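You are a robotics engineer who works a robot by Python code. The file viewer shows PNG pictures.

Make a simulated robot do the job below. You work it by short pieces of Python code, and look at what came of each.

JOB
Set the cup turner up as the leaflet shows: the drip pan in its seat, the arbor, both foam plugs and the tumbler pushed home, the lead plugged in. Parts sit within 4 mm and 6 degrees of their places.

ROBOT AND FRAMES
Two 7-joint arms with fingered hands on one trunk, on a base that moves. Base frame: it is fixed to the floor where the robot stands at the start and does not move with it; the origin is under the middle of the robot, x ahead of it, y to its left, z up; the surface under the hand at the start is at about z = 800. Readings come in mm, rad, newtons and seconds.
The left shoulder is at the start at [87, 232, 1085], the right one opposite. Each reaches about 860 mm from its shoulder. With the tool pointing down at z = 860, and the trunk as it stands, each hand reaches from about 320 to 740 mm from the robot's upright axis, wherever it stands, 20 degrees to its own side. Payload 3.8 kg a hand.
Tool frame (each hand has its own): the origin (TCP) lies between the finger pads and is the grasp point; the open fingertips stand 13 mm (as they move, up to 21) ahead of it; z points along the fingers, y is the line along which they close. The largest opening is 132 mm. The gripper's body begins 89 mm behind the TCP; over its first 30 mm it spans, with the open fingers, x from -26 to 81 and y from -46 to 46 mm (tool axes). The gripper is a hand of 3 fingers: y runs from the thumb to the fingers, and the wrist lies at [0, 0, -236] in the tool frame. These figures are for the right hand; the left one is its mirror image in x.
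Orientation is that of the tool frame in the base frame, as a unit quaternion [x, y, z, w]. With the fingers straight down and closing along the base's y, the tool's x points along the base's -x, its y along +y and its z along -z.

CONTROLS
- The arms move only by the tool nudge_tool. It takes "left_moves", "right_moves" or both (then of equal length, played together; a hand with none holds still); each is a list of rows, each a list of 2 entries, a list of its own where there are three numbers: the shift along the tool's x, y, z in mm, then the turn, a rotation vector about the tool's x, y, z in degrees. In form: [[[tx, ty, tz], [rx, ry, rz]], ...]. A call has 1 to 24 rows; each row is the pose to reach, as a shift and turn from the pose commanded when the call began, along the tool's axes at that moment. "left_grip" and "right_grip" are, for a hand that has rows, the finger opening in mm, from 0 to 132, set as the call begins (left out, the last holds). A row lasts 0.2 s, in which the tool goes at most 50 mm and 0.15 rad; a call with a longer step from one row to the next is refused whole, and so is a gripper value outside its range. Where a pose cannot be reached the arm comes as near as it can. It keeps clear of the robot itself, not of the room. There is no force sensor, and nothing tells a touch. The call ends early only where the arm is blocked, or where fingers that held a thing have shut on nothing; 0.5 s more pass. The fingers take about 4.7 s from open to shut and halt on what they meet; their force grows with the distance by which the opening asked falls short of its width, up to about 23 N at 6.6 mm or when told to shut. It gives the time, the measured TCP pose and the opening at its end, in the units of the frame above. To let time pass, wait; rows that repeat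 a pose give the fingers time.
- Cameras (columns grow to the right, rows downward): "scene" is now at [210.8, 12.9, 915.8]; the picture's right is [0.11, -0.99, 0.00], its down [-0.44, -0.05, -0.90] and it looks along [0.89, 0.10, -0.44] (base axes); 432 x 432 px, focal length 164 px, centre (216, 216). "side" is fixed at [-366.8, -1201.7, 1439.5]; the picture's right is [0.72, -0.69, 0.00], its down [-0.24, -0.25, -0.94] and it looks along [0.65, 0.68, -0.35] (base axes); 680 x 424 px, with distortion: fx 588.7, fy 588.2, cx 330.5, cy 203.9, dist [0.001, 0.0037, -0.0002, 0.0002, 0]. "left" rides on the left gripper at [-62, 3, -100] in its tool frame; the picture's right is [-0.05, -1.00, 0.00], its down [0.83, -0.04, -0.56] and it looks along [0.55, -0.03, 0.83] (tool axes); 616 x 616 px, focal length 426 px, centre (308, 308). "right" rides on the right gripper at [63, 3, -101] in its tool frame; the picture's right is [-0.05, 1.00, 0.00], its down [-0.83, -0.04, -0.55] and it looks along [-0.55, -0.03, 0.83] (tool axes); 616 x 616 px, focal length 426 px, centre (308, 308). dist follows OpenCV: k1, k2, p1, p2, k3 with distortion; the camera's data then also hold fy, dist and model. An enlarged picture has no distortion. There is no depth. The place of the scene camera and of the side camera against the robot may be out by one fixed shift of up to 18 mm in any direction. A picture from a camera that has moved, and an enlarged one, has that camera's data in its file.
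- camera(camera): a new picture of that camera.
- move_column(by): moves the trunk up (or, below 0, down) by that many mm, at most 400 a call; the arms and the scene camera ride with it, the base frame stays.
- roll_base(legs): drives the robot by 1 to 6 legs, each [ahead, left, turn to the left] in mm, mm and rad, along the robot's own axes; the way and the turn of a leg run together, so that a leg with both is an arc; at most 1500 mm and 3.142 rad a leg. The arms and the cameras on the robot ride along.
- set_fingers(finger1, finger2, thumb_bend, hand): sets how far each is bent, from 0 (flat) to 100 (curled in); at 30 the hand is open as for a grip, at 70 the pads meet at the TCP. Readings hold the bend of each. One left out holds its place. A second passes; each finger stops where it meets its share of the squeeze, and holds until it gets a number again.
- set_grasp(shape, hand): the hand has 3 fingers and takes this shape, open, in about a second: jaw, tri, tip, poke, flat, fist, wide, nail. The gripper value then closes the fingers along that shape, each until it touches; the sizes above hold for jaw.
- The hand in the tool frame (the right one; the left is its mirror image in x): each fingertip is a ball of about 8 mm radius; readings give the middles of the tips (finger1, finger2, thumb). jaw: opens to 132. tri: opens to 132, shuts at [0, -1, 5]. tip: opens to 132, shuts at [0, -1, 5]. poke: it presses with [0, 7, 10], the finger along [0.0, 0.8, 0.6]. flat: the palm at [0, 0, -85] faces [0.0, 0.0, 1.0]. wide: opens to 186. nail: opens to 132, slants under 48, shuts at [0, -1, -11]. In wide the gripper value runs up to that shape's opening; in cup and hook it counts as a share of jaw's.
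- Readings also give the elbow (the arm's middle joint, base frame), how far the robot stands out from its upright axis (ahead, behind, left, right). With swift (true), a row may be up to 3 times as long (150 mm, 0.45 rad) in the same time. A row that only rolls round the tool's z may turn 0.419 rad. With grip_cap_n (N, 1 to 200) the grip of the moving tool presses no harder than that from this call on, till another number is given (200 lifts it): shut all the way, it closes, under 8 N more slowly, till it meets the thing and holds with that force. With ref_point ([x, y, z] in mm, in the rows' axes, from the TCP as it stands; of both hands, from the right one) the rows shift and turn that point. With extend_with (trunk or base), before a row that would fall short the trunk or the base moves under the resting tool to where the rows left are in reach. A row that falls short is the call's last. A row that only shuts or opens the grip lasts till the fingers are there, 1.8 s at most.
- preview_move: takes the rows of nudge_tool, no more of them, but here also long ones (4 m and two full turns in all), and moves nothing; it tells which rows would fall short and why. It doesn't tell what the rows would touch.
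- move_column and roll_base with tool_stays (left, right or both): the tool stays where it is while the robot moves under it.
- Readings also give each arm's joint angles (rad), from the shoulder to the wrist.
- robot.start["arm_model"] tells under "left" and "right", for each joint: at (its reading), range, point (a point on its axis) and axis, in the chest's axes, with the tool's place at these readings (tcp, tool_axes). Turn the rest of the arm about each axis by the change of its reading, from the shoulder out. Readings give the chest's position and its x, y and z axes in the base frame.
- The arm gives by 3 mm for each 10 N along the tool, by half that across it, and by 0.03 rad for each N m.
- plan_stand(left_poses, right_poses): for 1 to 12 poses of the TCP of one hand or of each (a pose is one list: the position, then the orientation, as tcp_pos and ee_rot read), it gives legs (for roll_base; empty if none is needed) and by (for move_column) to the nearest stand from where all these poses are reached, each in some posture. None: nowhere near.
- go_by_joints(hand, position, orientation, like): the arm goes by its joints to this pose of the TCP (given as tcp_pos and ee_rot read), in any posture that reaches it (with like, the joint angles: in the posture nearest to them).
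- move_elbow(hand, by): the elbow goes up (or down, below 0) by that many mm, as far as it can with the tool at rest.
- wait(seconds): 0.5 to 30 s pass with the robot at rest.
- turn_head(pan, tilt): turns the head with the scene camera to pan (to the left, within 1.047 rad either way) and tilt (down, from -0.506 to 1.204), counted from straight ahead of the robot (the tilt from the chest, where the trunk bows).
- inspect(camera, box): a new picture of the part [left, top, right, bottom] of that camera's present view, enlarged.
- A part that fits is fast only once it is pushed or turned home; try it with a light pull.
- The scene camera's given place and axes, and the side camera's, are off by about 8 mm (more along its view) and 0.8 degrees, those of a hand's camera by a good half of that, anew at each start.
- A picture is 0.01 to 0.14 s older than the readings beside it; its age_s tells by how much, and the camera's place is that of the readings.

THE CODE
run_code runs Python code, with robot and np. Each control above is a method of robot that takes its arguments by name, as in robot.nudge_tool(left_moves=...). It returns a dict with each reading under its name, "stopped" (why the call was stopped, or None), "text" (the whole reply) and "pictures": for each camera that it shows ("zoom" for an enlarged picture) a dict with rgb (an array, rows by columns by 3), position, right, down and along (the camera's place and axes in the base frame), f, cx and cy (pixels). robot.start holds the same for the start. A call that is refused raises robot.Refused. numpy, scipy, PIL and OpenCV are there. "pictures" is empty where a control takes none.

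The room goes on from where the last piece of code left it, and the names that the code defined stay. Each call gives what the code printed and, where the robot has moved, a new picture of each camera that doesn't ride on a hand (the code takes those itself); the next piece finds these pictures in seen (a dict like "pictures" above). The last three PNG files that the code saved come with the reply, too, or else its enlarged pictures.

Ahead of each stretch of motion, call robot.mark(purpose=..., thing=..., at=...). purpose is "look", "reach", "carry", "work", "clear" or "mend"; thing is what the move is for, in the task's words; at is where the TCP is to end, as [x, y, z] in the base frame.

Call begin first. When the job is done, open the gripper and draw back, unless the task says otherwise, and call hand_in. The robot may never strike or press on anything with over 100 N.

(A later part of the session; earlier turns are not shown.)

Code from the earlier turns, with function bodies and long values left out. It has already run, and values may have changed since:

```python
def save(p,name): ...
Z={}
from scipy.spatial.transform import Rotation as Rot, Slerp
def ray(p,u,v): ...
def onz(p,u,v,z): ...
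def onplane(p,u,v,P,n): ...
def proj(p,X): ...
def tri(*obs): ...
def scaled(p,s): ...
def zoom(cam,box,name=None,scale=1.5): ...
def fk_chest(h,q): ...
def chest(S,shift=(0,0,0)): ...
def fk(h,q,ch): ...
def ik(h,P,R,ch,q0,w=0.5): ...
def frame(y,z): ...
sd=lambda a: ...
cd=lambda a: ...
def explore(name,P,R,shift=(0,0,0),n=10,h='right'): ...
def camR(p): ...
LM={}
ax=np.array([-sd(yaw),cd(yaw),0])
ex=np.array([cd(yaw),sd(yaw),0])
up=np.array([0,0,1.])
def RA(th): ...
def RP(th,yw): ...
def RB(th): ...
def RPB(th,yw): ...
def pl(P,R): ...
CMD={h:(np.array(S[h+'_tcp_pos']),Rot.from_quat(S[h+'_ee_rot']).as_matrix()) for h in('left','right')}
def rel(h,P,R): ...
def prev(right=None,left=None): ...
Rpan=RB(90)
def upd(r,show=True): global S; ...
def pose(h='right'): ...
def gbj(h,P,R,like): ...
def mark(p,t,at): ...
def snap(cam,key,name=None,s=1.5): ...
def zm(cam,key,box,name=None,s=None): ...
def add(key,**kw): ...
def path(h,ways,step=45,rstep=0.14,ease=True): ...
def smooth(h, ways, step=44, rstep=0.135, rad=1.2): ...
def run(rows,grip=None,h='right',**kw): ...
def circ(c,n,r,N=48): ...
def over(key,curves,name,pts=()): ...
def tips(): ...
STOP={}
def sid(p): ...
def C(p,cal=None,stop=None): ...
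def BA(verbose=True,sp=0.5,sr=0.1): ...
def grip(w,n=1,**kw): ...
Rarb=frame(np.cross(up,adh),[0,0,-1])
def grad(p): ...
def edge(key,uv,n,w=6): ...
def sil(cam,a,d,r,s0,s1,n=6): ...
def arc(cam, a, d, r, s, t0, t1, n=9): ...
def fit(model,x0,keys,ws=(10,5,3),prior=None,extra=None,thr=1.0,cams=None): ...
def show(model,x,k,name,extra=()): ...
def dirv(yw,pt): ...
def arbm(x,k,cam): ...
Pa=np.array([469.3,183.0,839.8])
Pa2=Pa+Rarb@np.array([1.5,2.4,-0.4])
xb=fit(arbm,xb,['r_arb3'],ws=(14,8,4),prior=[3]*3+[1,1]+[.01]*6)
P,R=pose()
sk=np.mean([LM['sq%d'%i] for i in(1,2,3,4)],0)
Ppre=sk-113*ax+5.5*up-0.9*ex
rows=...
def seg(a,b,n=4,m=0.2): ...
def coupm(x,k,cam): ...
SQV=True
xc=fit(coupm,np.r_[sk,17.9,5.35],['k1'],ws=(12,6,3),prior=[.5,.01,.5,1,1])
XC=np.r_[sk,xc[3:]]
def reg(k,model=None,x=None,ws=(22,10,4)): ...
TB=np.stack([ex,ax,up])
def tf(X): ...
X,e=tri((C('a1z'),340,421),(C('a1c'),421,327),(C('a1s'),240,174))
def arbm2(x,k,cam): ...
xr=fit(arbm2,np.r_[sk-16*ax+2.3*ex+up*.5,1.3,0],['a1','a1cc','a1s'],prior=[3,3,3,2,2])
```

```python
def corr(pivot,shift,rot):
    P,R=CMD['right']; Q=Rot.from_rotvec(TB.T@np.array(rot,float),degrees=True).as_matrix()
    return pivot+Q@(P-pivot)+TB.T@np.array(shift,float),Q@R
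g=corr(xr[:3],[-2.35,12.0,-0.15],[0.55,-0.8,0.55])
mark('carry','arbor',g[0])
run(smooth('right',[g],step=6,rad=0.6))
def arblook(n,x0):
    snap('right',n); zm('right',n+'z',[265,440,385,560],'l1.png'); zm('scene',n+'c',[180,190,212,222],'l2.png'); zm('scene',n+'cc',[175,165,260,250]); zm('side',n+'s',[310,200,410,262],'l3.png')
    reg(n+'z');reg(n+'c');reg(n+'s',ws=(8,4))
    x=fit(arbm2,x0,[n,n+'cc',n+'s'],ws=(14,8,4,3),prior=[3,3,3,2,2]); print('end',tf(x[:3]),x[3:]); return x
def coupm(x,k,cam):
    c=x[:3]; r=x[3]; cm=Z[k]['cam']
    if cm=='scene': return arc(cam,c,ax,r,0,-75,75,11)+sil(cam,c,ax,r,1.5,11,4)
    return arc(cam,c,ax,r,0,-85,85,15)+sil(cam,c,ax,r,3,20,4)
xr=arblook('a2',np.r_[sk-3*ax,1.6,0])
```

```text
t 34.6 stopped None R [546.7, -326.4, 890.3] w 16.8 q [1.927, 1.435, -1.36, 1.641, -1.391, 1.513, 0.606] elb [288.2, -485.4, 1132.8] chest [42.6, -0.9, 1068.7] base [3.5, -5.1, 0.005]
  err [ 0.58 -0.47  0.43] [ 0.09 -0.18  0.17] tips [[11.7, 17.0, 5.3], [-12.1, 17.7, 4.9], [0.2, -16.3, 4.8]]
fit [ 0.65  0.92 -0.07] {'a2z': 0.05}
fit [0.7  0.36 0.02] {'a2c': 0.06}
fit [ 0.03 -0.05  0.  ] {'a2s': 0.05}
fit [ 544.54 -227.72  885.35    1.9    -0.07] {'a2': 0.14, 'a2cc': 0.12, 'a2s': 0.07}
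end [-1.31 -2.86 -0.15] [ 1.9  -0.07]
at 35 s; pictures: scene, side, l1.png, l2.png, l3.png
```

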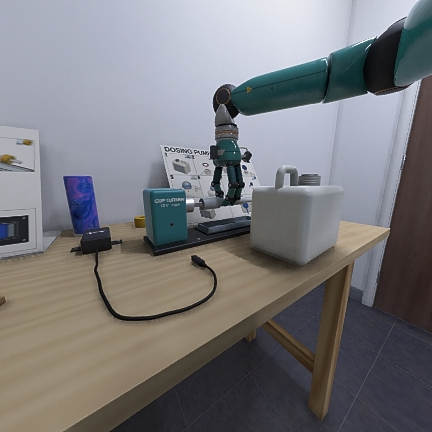

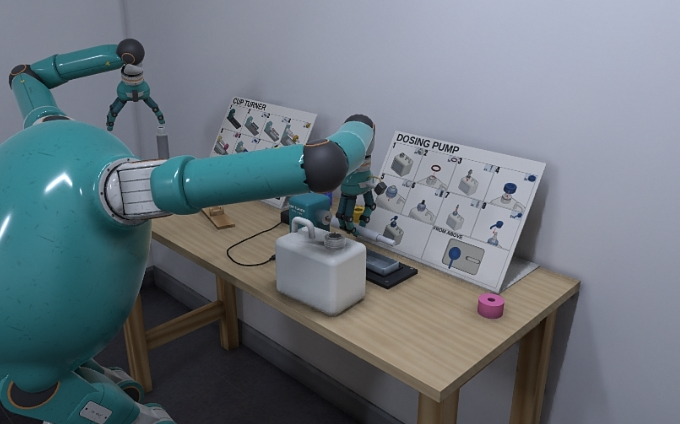

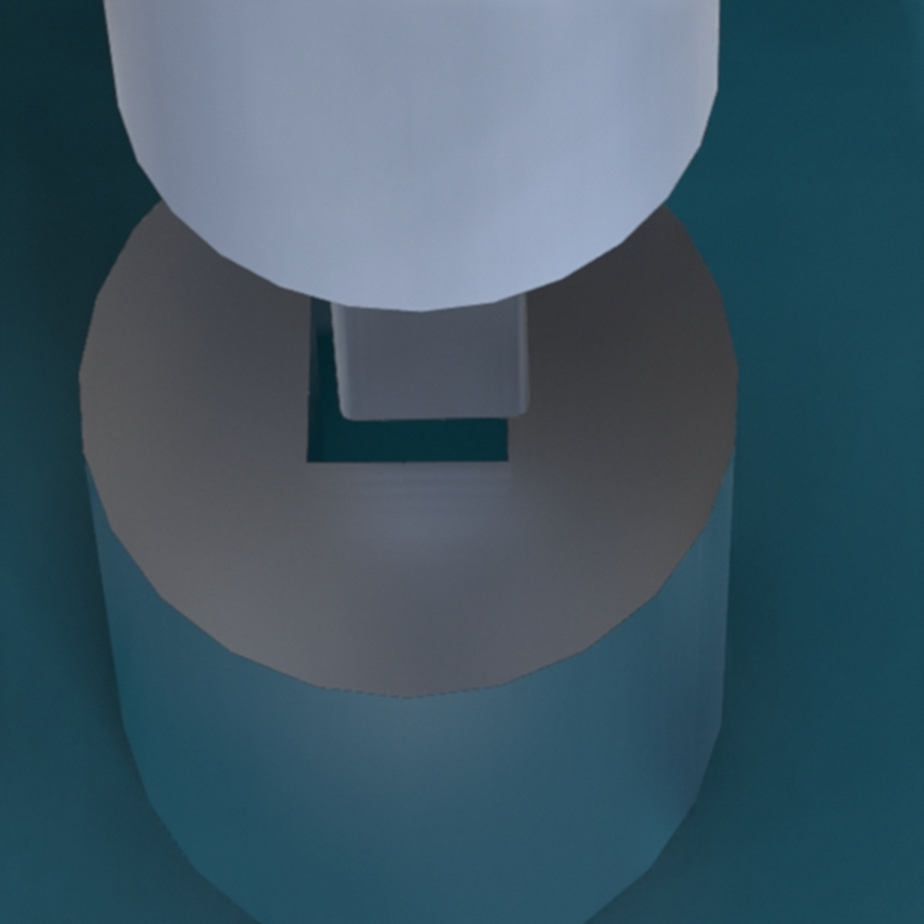

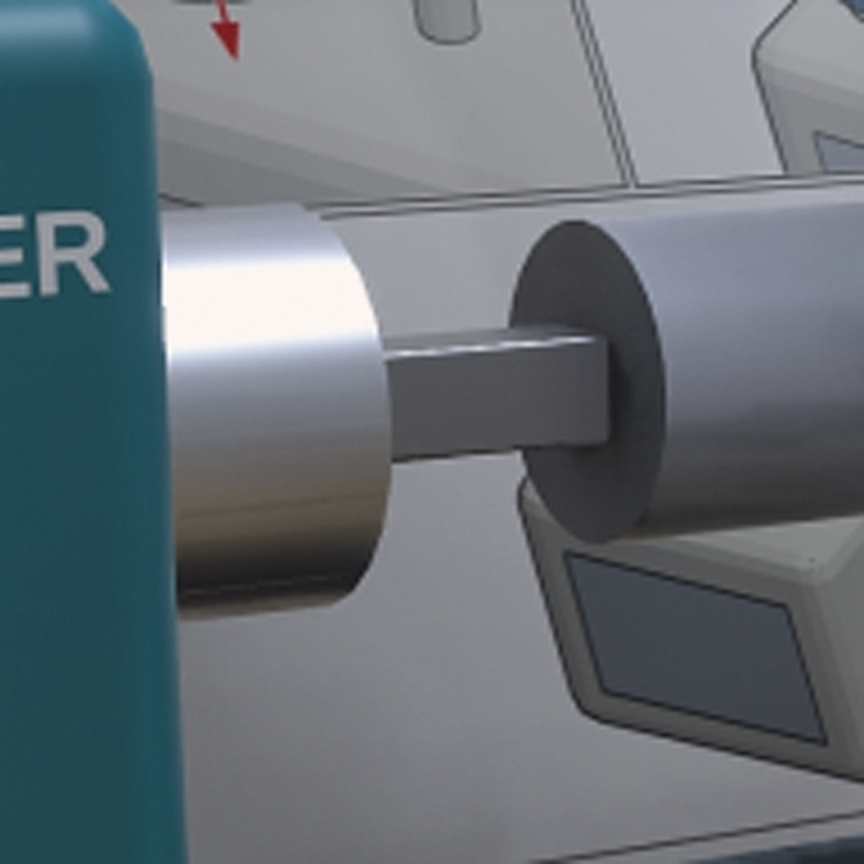

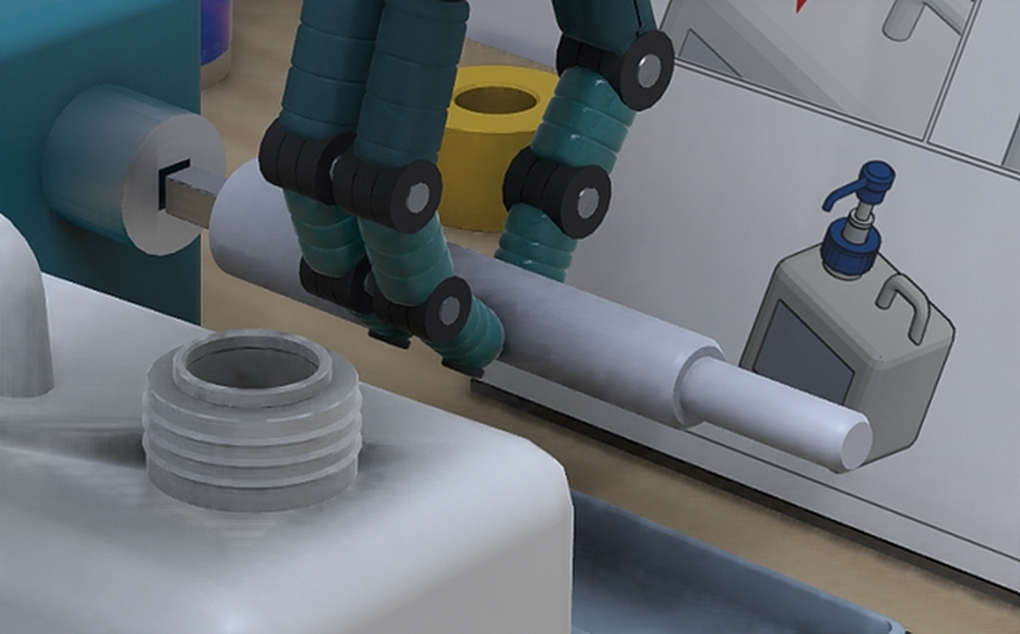

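```python
g=corr(xr[:3],[1.35,1.7,0.05],[0,0,-0.15])
run([g])
xr=arblook('a3',np.r_[sk-1.2*ax,1.6,0])
```

```text
t 35.1 stopped None R [546.7, -325.8, 891.0] w 16.8 q [1.93, 1.431, -1.36, 1.637, -1.389, 1.517, 0.607] elb [290.7, -482.3, 1131.7] chest [42.7, -0.8, 1068.7] base [3.5, -5.1, 0.005]
  err [-0.47 -1.6   1.08] [ 0.09 -0.02  0.32] tips [[11.7, 17.0, 5.3], [-12.1, 17.7, 4.9], [0.2, -16.3, 4.8]]
fit [ 0.37 -0.81 -0.03] {'a3z': 0.05}
fit [0.39 0.52 0.03] {'a3c': 0.09}
fit [0.   0.03 0.  ] {'a3s': 0.05}
fit [ 544.97 -227.15  885.4     1.91   -0.09] {'a3': 0.07, 'a3cc': 0.15, 'a3s': 0.05}
end [-0.86 -2.3  -0.1 ] [ 1.91 -0.09]
at 35 s; pictures: scene, side, l1.png, l2.png, l3.png
```

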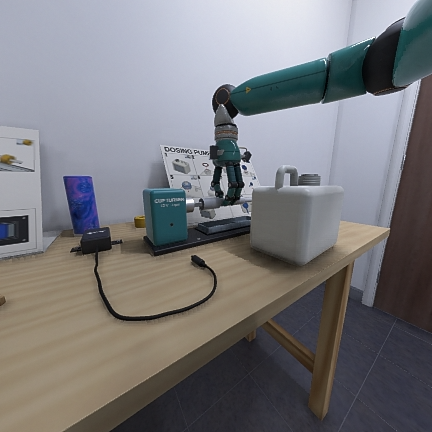

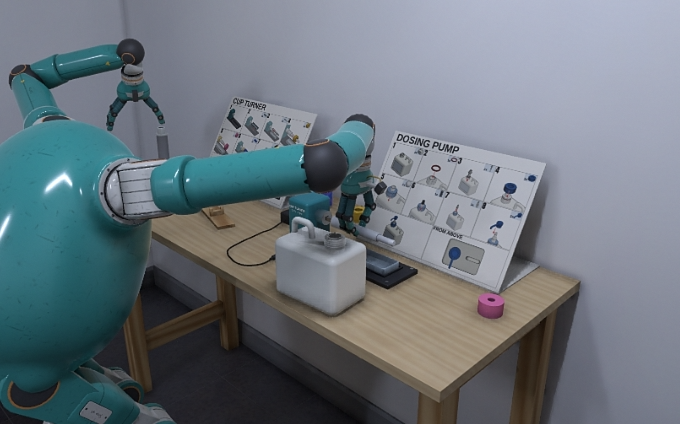

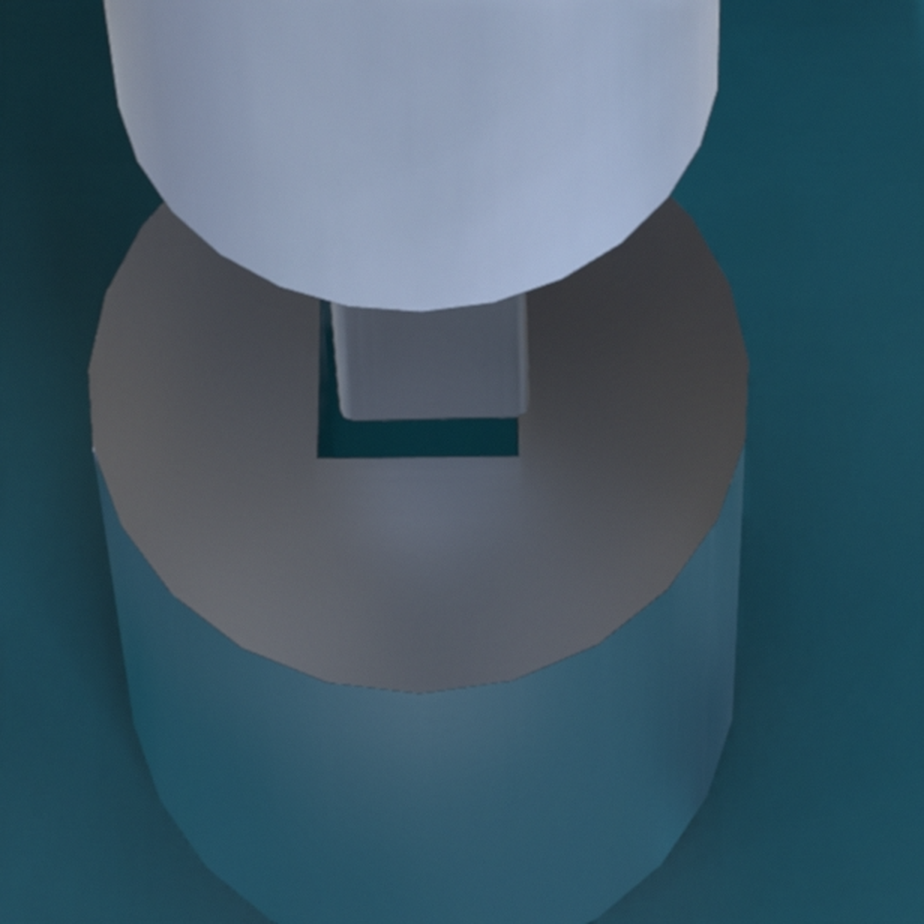

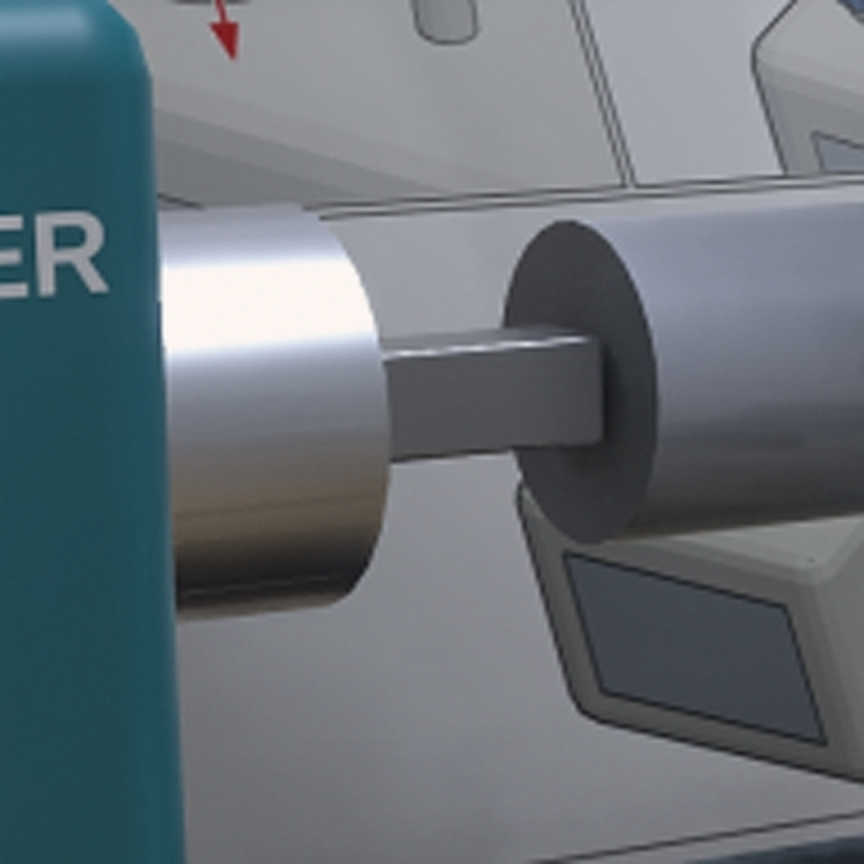

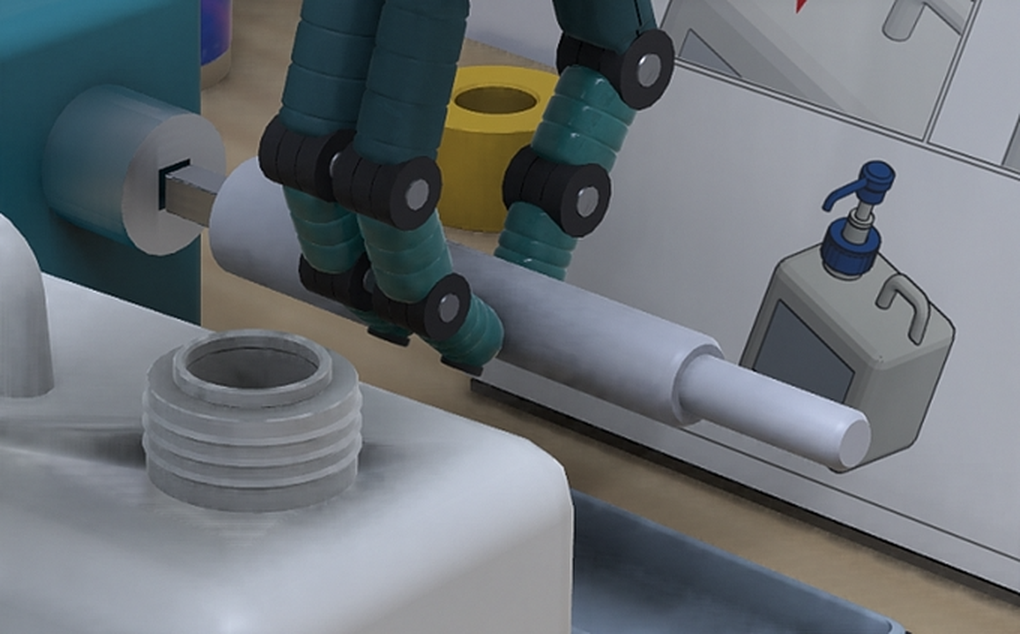

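```python
g=corr(xr[:3],[0.8,1.4,0.05],[0,0,0])
run([g])
xr=arblook('a4',np.r_[sk-1.0*ax,1.6,0])
```

```text
t 35.6 stopped None R [547.3, -323.5, 889.9] w 16.8 q [1.93, 1.426, -1.36, 1.639, -1.391, 1.517, 0.613] elb [290.7, -483.2, 1132.8] chest [42.8, -0.8, 1068.7] base [3.5, -5.1, 0.005]
  err [-0.63 -0.72 -0.07] [ 0.09 -0.02  0.32] tips [[11.7, 17.0, 5.3], [-12.1, 17.7, 4.9], [0.2, -16.3, 4.8]]
fit [-0.25 -0.8  -0.05] {'a4z': 0.05}
fit [0.01 0.02 0.04] {'a4c': 0.09}
fit [ 0.01 -0.04  0.  ] {'a4s': 0.06}
fit [ 545.14 -224.78  885.74    1.94    0.03] {'a4': 0.12, 'a4cc': 0.12, 'a4s': 0.06}
end [-0.63  0.06  0.24] [1.94 0.03]
at 36 s; pictures: scene, side, l1.png, l2.png, l3.png
```

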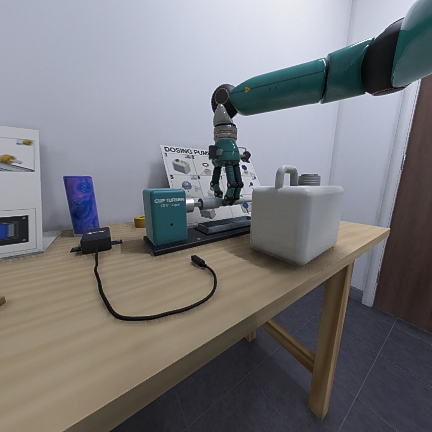

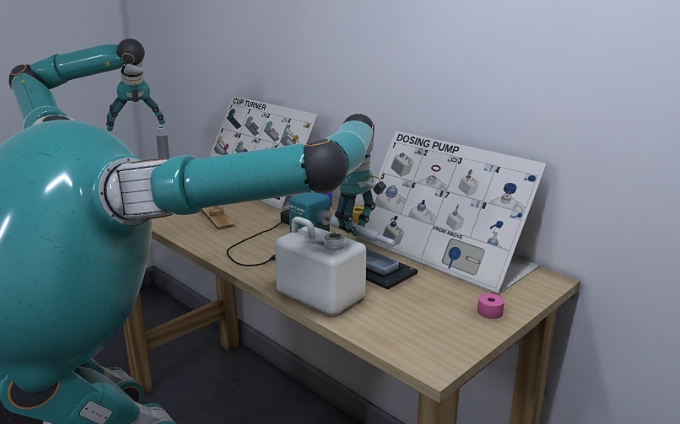

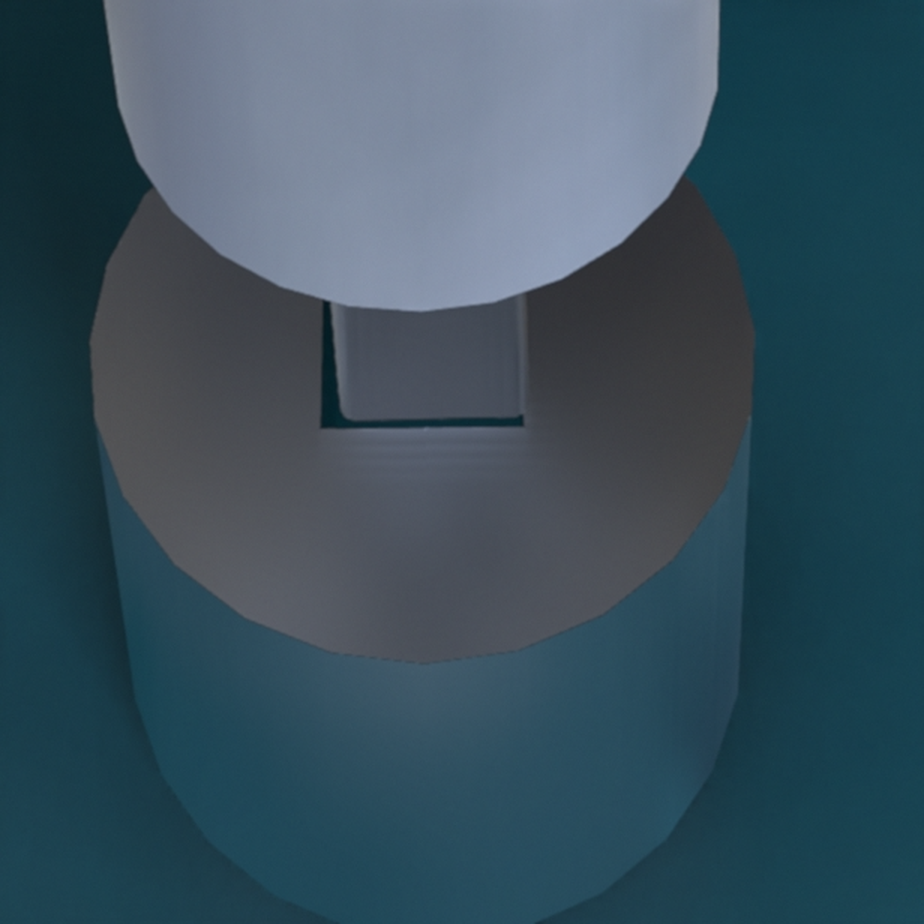

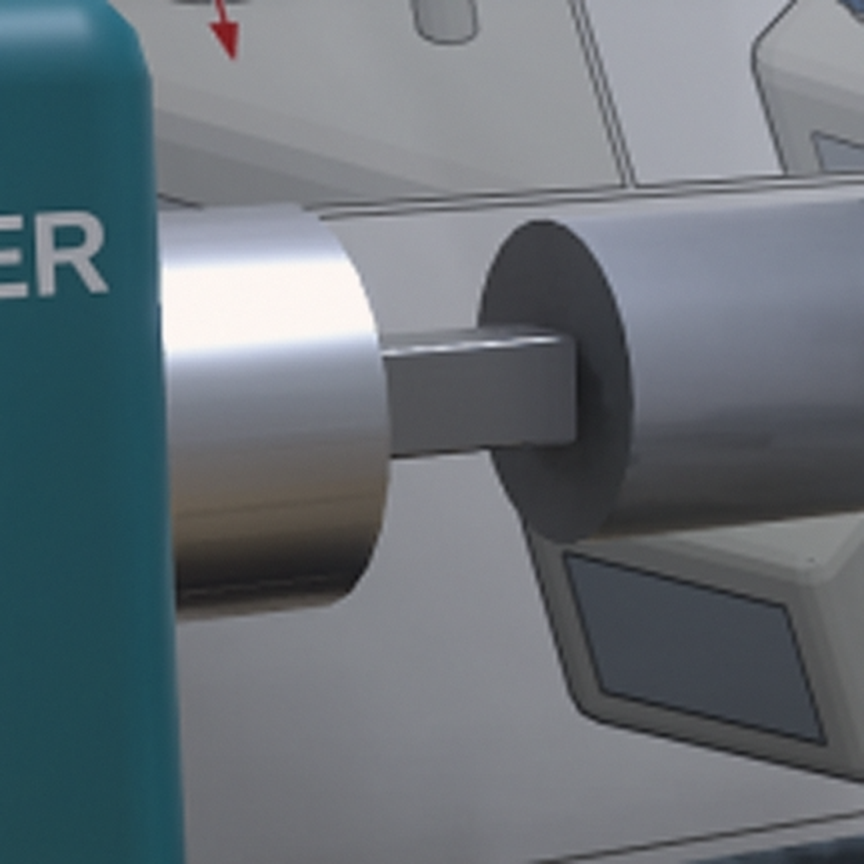

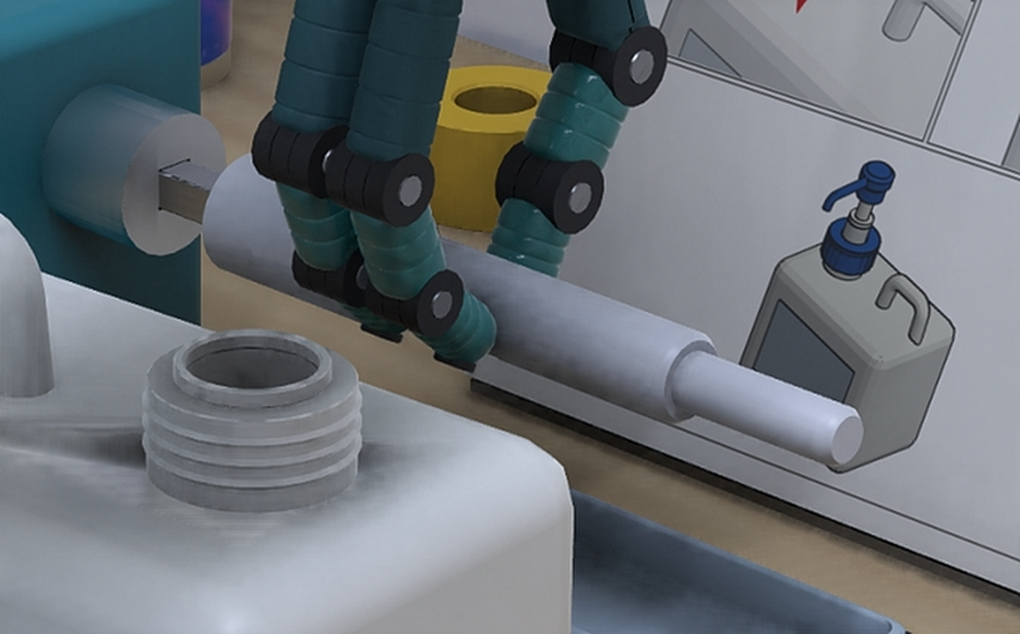

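```python
mark('work','arbor',CMD['right'][0]+25*ax)
run([corr(sk,[0.7,0,-0.1],[0,0,0]),corr(sk,[0.8,1.2,-0.1],[0,0,0]),corr(sk,[0.8,4,-0.1],[0,0,0])])
xr=arblook('a5',np.r_[sk+3*ax,1.8,0])
```

```text
t 36.6 stopped None R [548.2, -319.8, 889.5] w 16.8 q [1.932, 1.417, -1.358, 1.637, -1.391, 1.518, 0.621] elb [292.9, -478.3, 1132.0] chest [42.8, -0.8, 1068.7] base [3.5, -5.1, 0.005]
  err [-0.42 -1.04 -0.37] [0.01 0.06 0.16] tips [[11.7, 17.0, 5.3], [-12.1, 17.7, 4.9], [0.2, -16.3, 4.8]]
fit [-0.53  0.29 -0.03] {'a5z': 0.04}
fit [0.02 0.   0.03] {'a5c': 0.07}
fit [-0.01  0.    0.  ] {'a5s': 0.05}
fit [ 546.11 -221.02  885.76    2.13    0.11] {'a5': 0.1, 'a5cc': 0.12, 'a5s': 0.11}
end [0.44 3.8  0.27] [2.13 0.11]
at 37 s; pictures: scene, side, l1.png, l2.png, l3.png
```

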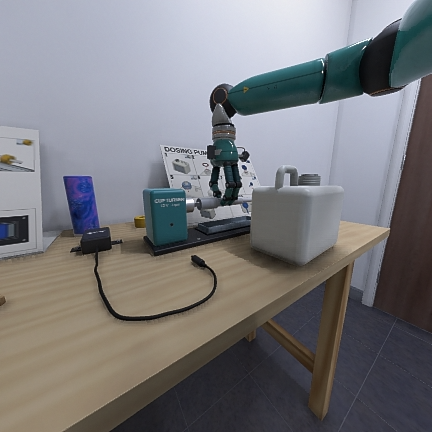

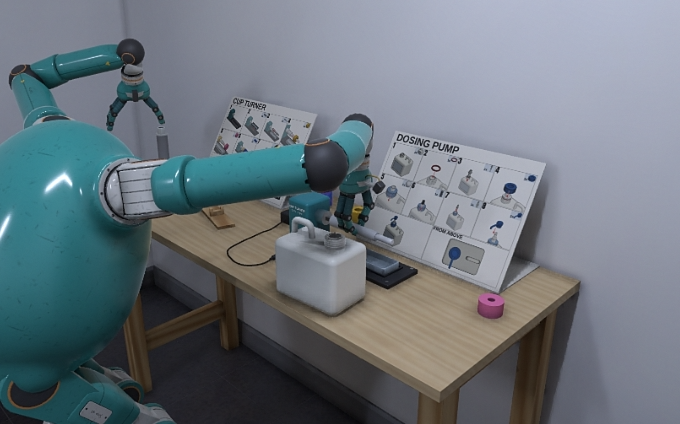

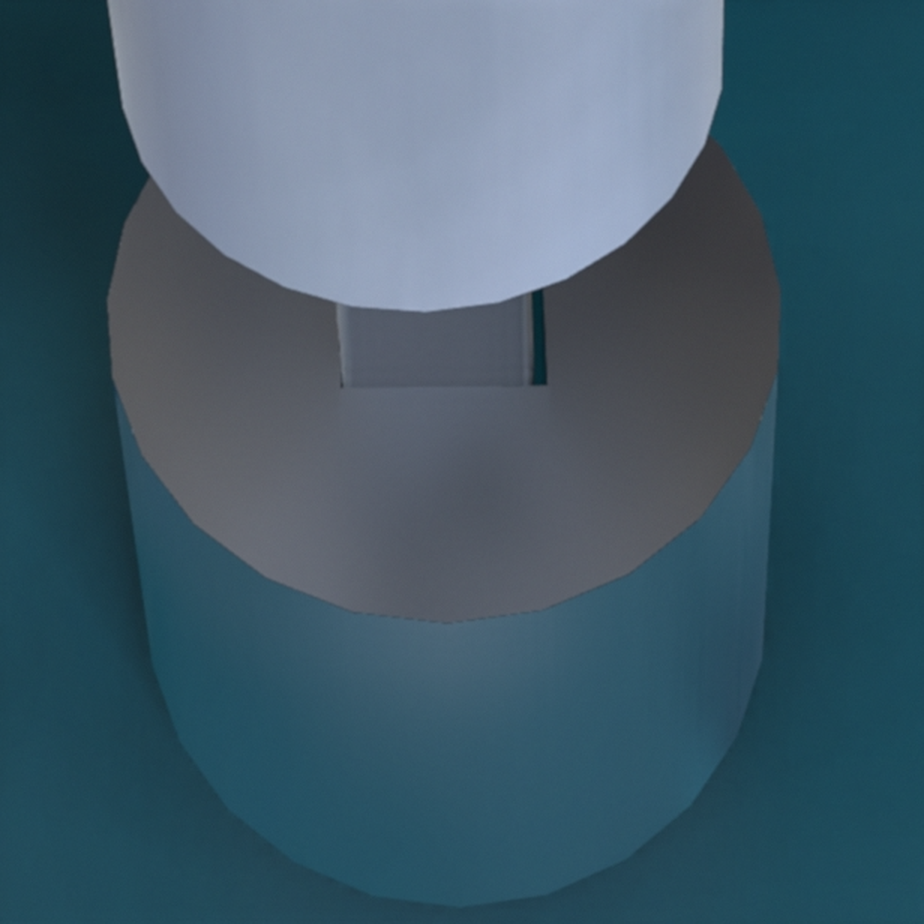

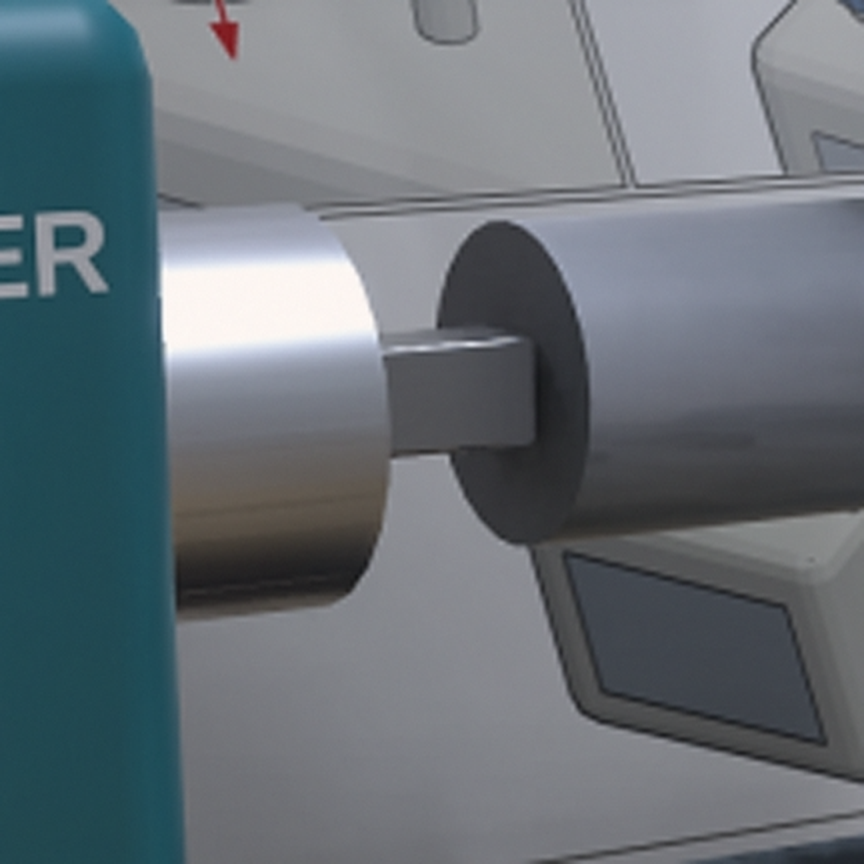

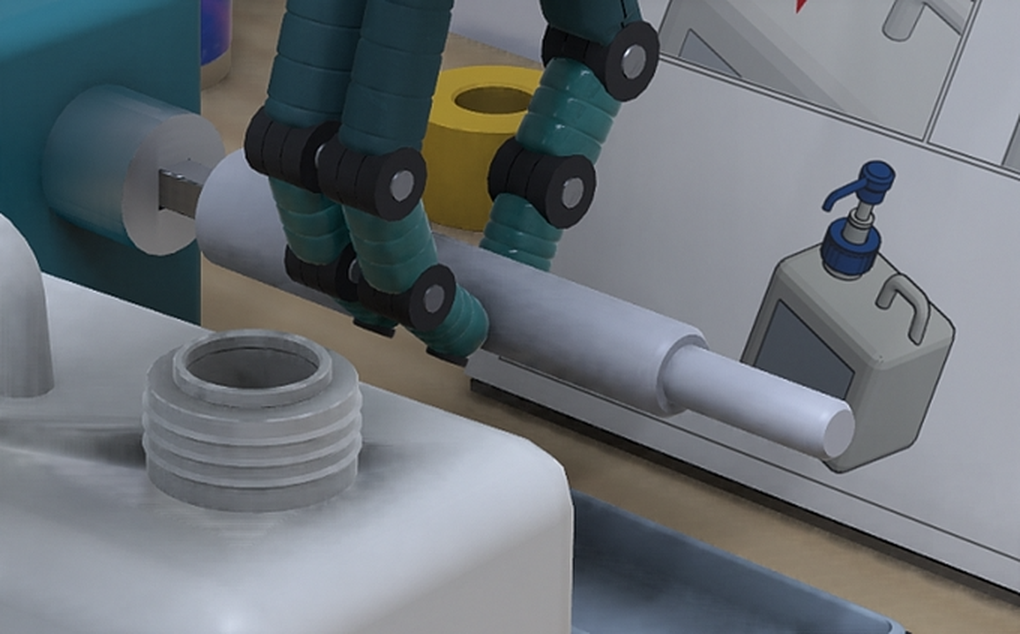

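```python
run([corr(sk,[-0.9*min(1,s/12),s,0],[0,0,0]) for s in(4,8,12,16,19,21,22.5)])
xr=arblook('a6',np.r_[sk+24*ax,1.6,0])
```

```text
t 38.2 stopped None R [545.7, -298.8, 890.2] w 16.8 q [1.939, 1.386, -1.353, 1.663, -1.4, 1.522, 0.682] elb [300.6, -475.2, 1130.7] chest [42.5, -0.5, 1069.9] base [3.5, -5.2, 0.005]
  err [-1.41 -2.51  0.33] [ 0.01  0.06 -0.  ] tips [[11.7, 17.0, 5.3], [-12.1, 17.7, 4.9], [0.2, -16.3, 4.8]]
fit [ 0.44  0.44 -0.06] {'a6z': 0.06}
fit [0.6  0.5  0.03] {'a6c': 0.05}
fit [-0.02 -0.02  0.  ] {'a6s': 0.07}
fit [ 545.23 -200.92  885.39    1.8     0.15] {'a6': 0.13, 'a6cc': 0.35, 'a6s': 0.1}
end [ 0.11 23.91 -0.11] [1.8  0.15]
at 38 s; pictures: scene, side, l1.png, l2.png, l3.png
```

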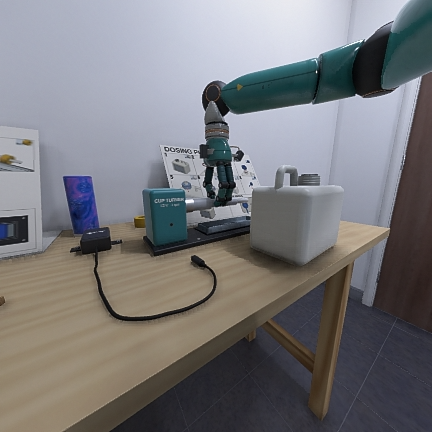

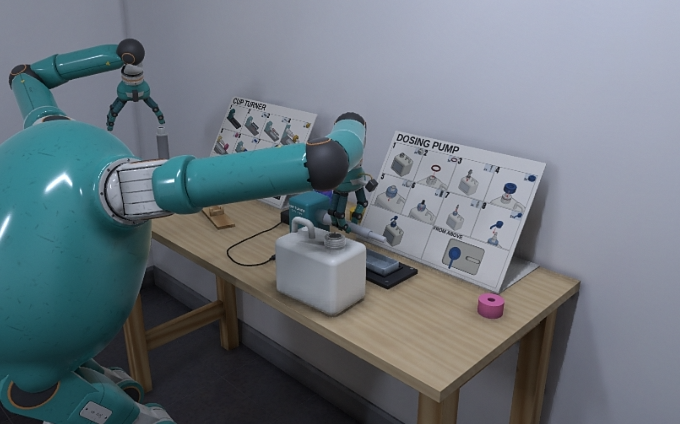

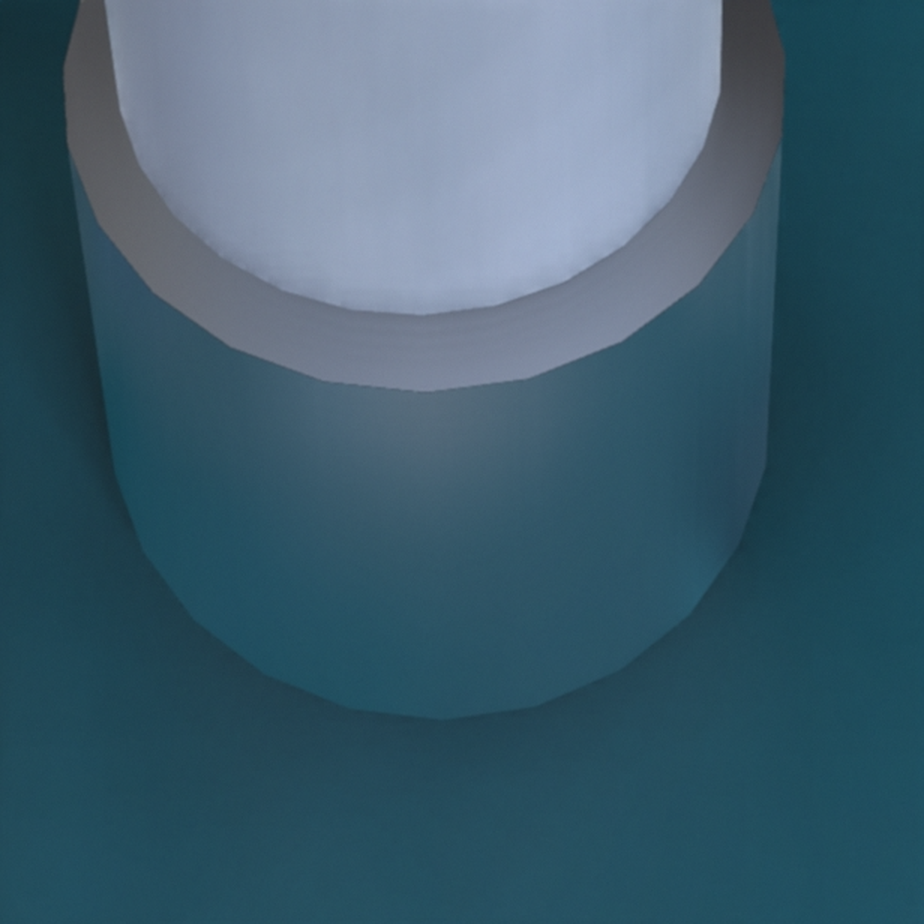

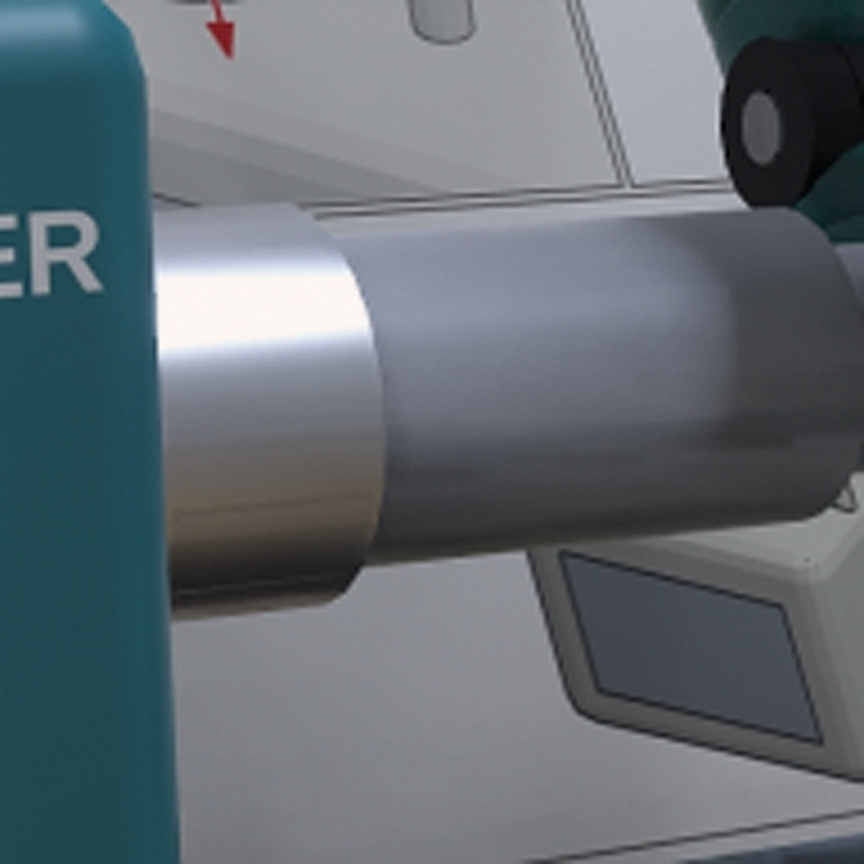

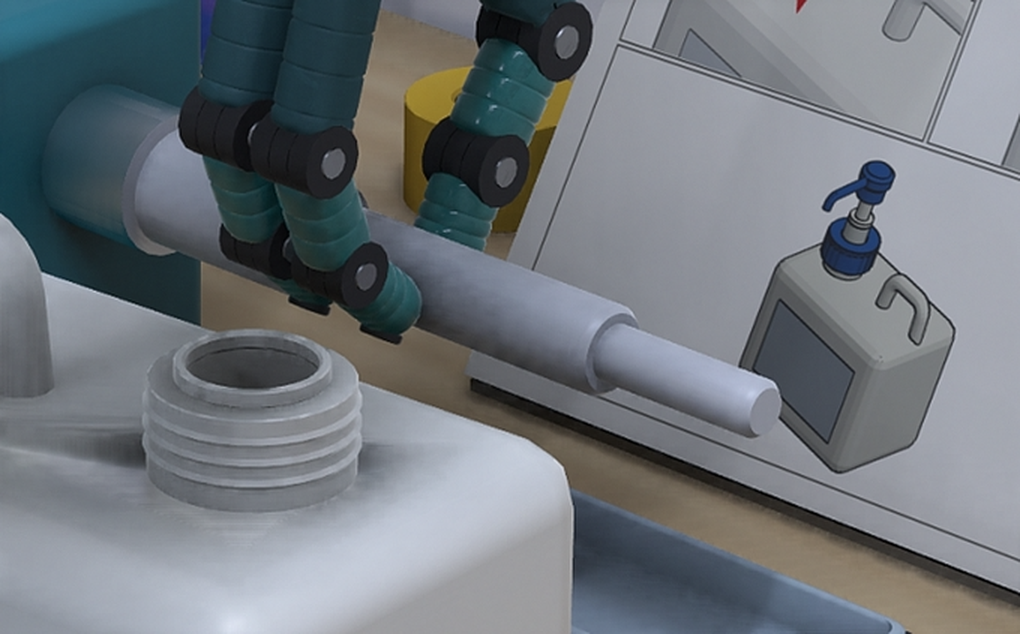

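```python
run([corr(sk,[0,s,0],[0,0,0]) for s in(1.5,3)])
xr=arblook('a7',np.r_[sk+24.5*ax,1.6,0])
```

```text
t 39.0 stopped None R [546.0, -296.9, 890.5] w 17.4 q [1.941, 1.382, -1.353, 1.663, -1.401, 1.525, 0.689] elb [298.5, -474.3, 1134.3] chest [42.2, -0.7, 1069.9] base [3.5, -5.2, 0.005]
  err [-1.03 -3.61  0.63] [-0.24 -0.02 -0.01] tips [[11.7, 17.0, 5.3], [-12.1, 17.7, 4.9], [0.2, -16.3, 4.8]]
fit [-0.3   0.33 -0.01] {'a7z': 0.04}
fit [0.41 0.49 0.03] {'a7c': 0.07}
fit [0.04 0.03 0.  ] {'a7s': 0.06}
fit [ 545.26 -199.8   885.42    1.44   -0.12] {'a7': 0.13, 'a7cc': 0.48, 'a7s': 0.08}
end [ 0.17 25.03 -0.07] [ 1.44 -0.12]
at 39 s; pictures: scene, side, l1.png, l2.png, l3.png
```

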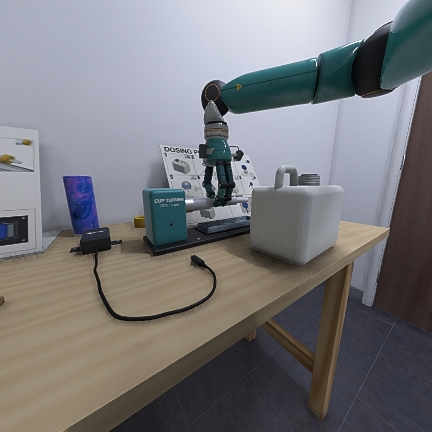

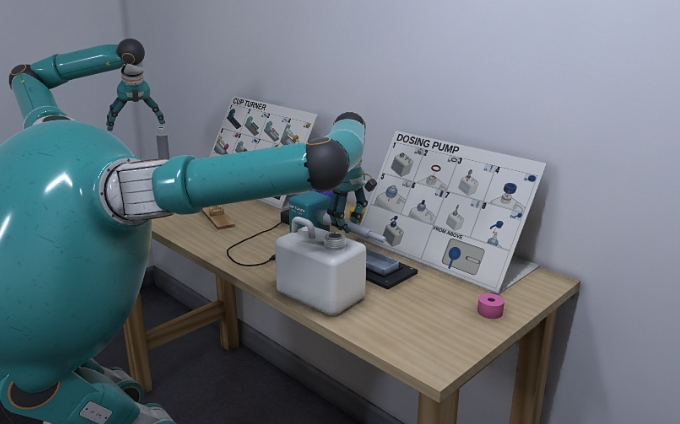

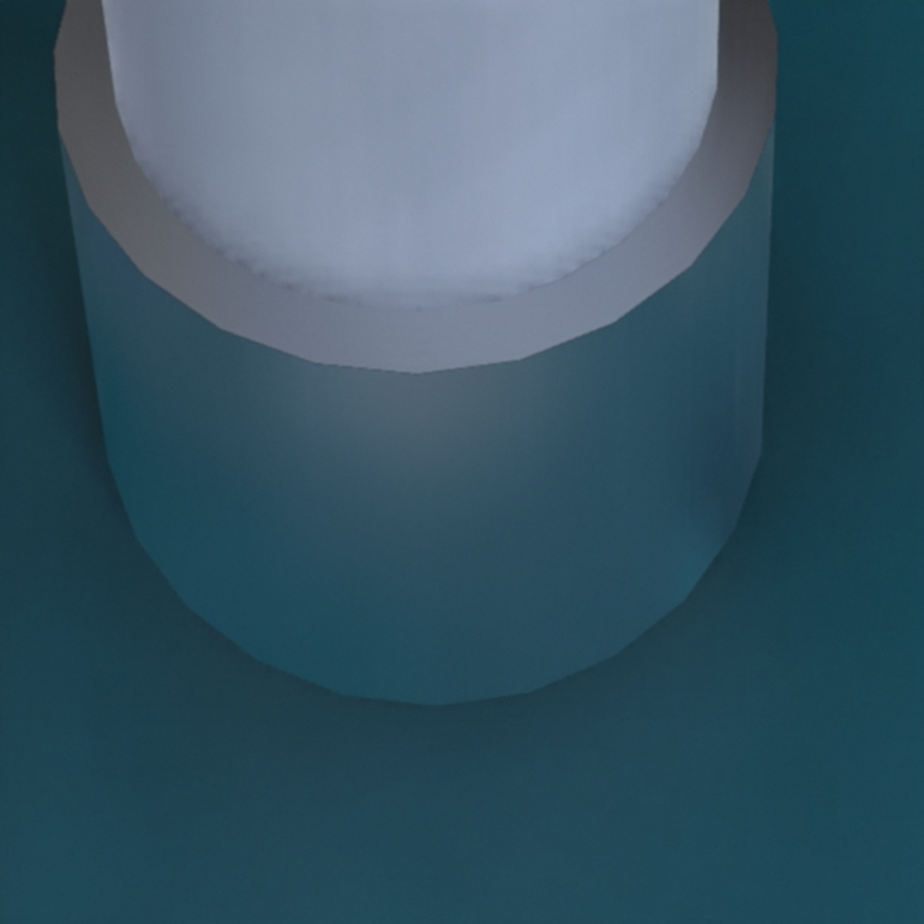

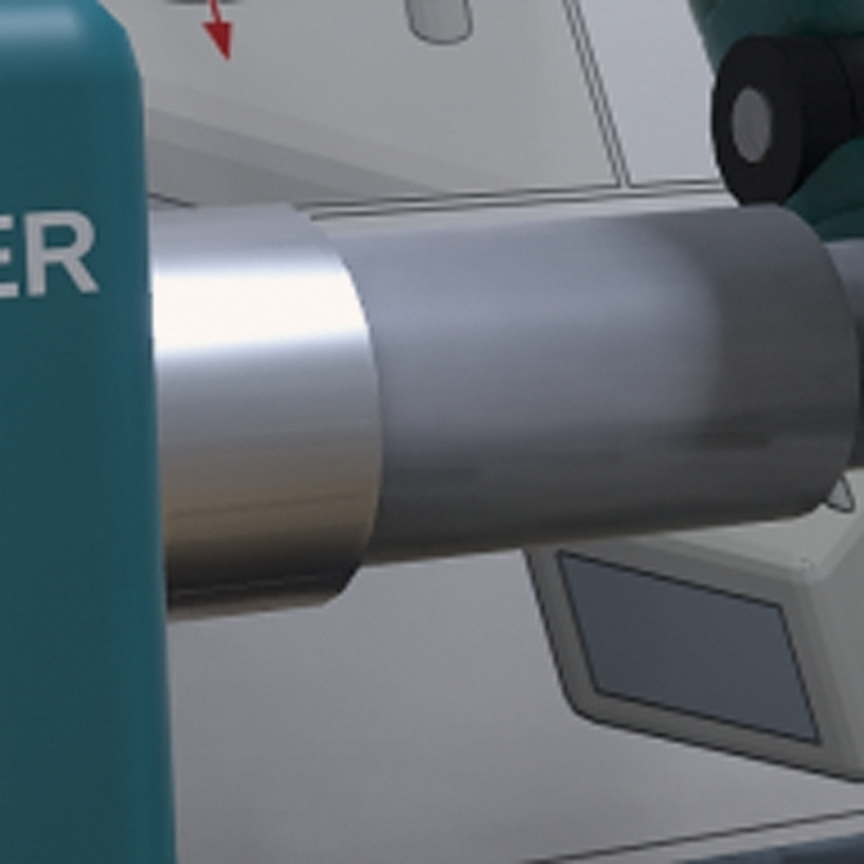

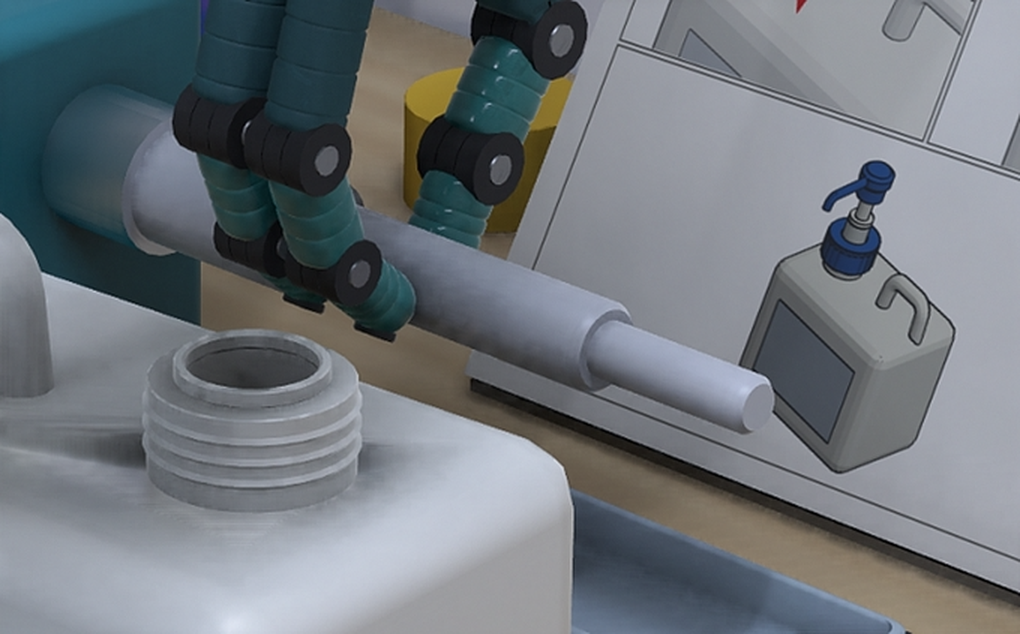

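```python
run([corr(sk,[-0.4,-s,0],[0,0,0]) for s in(3,5.8)])
xr=arblook('a8',np.r_[sk+25*ax,1.6,0])
```

```text
t 39.6 stopped None R [546.0, -297.3, 890.6] w 17.5 q [1.937, 1.388, -1.351, 1.662, -1.398, 1.524, 0.679] elb [299.6, -474.6, 1133.1] chest [42.2, 0.5, 1068.0] base [3.5, -5.0, 0.005]
  err [-0.79  1.8   0.73] [0.01 0.06 0.24] tips [[11.7, 17.0, 5.3], [-12.1, 17.7, 4.9], [0.2, -16.3, 4.8]]
fit [ 0.03 -0.49 -0.12] {'a8z': 0.09}
fit [0.25 0.45 0.03] {'a8c': 0.06}
fit [0.   0.07 0.01] {'a8s': 0.06}
fit [ 544.99 -200.69  885.93    1.62    0.07] {'a8': 0.09, 'a8cc': 0.49, 'a8s': 0.1}
end [-0.12 24.14  0.43] [1.62 0.07]
at 40 s; pictures: scene, side, l1.png, l2.png, l3.png
```

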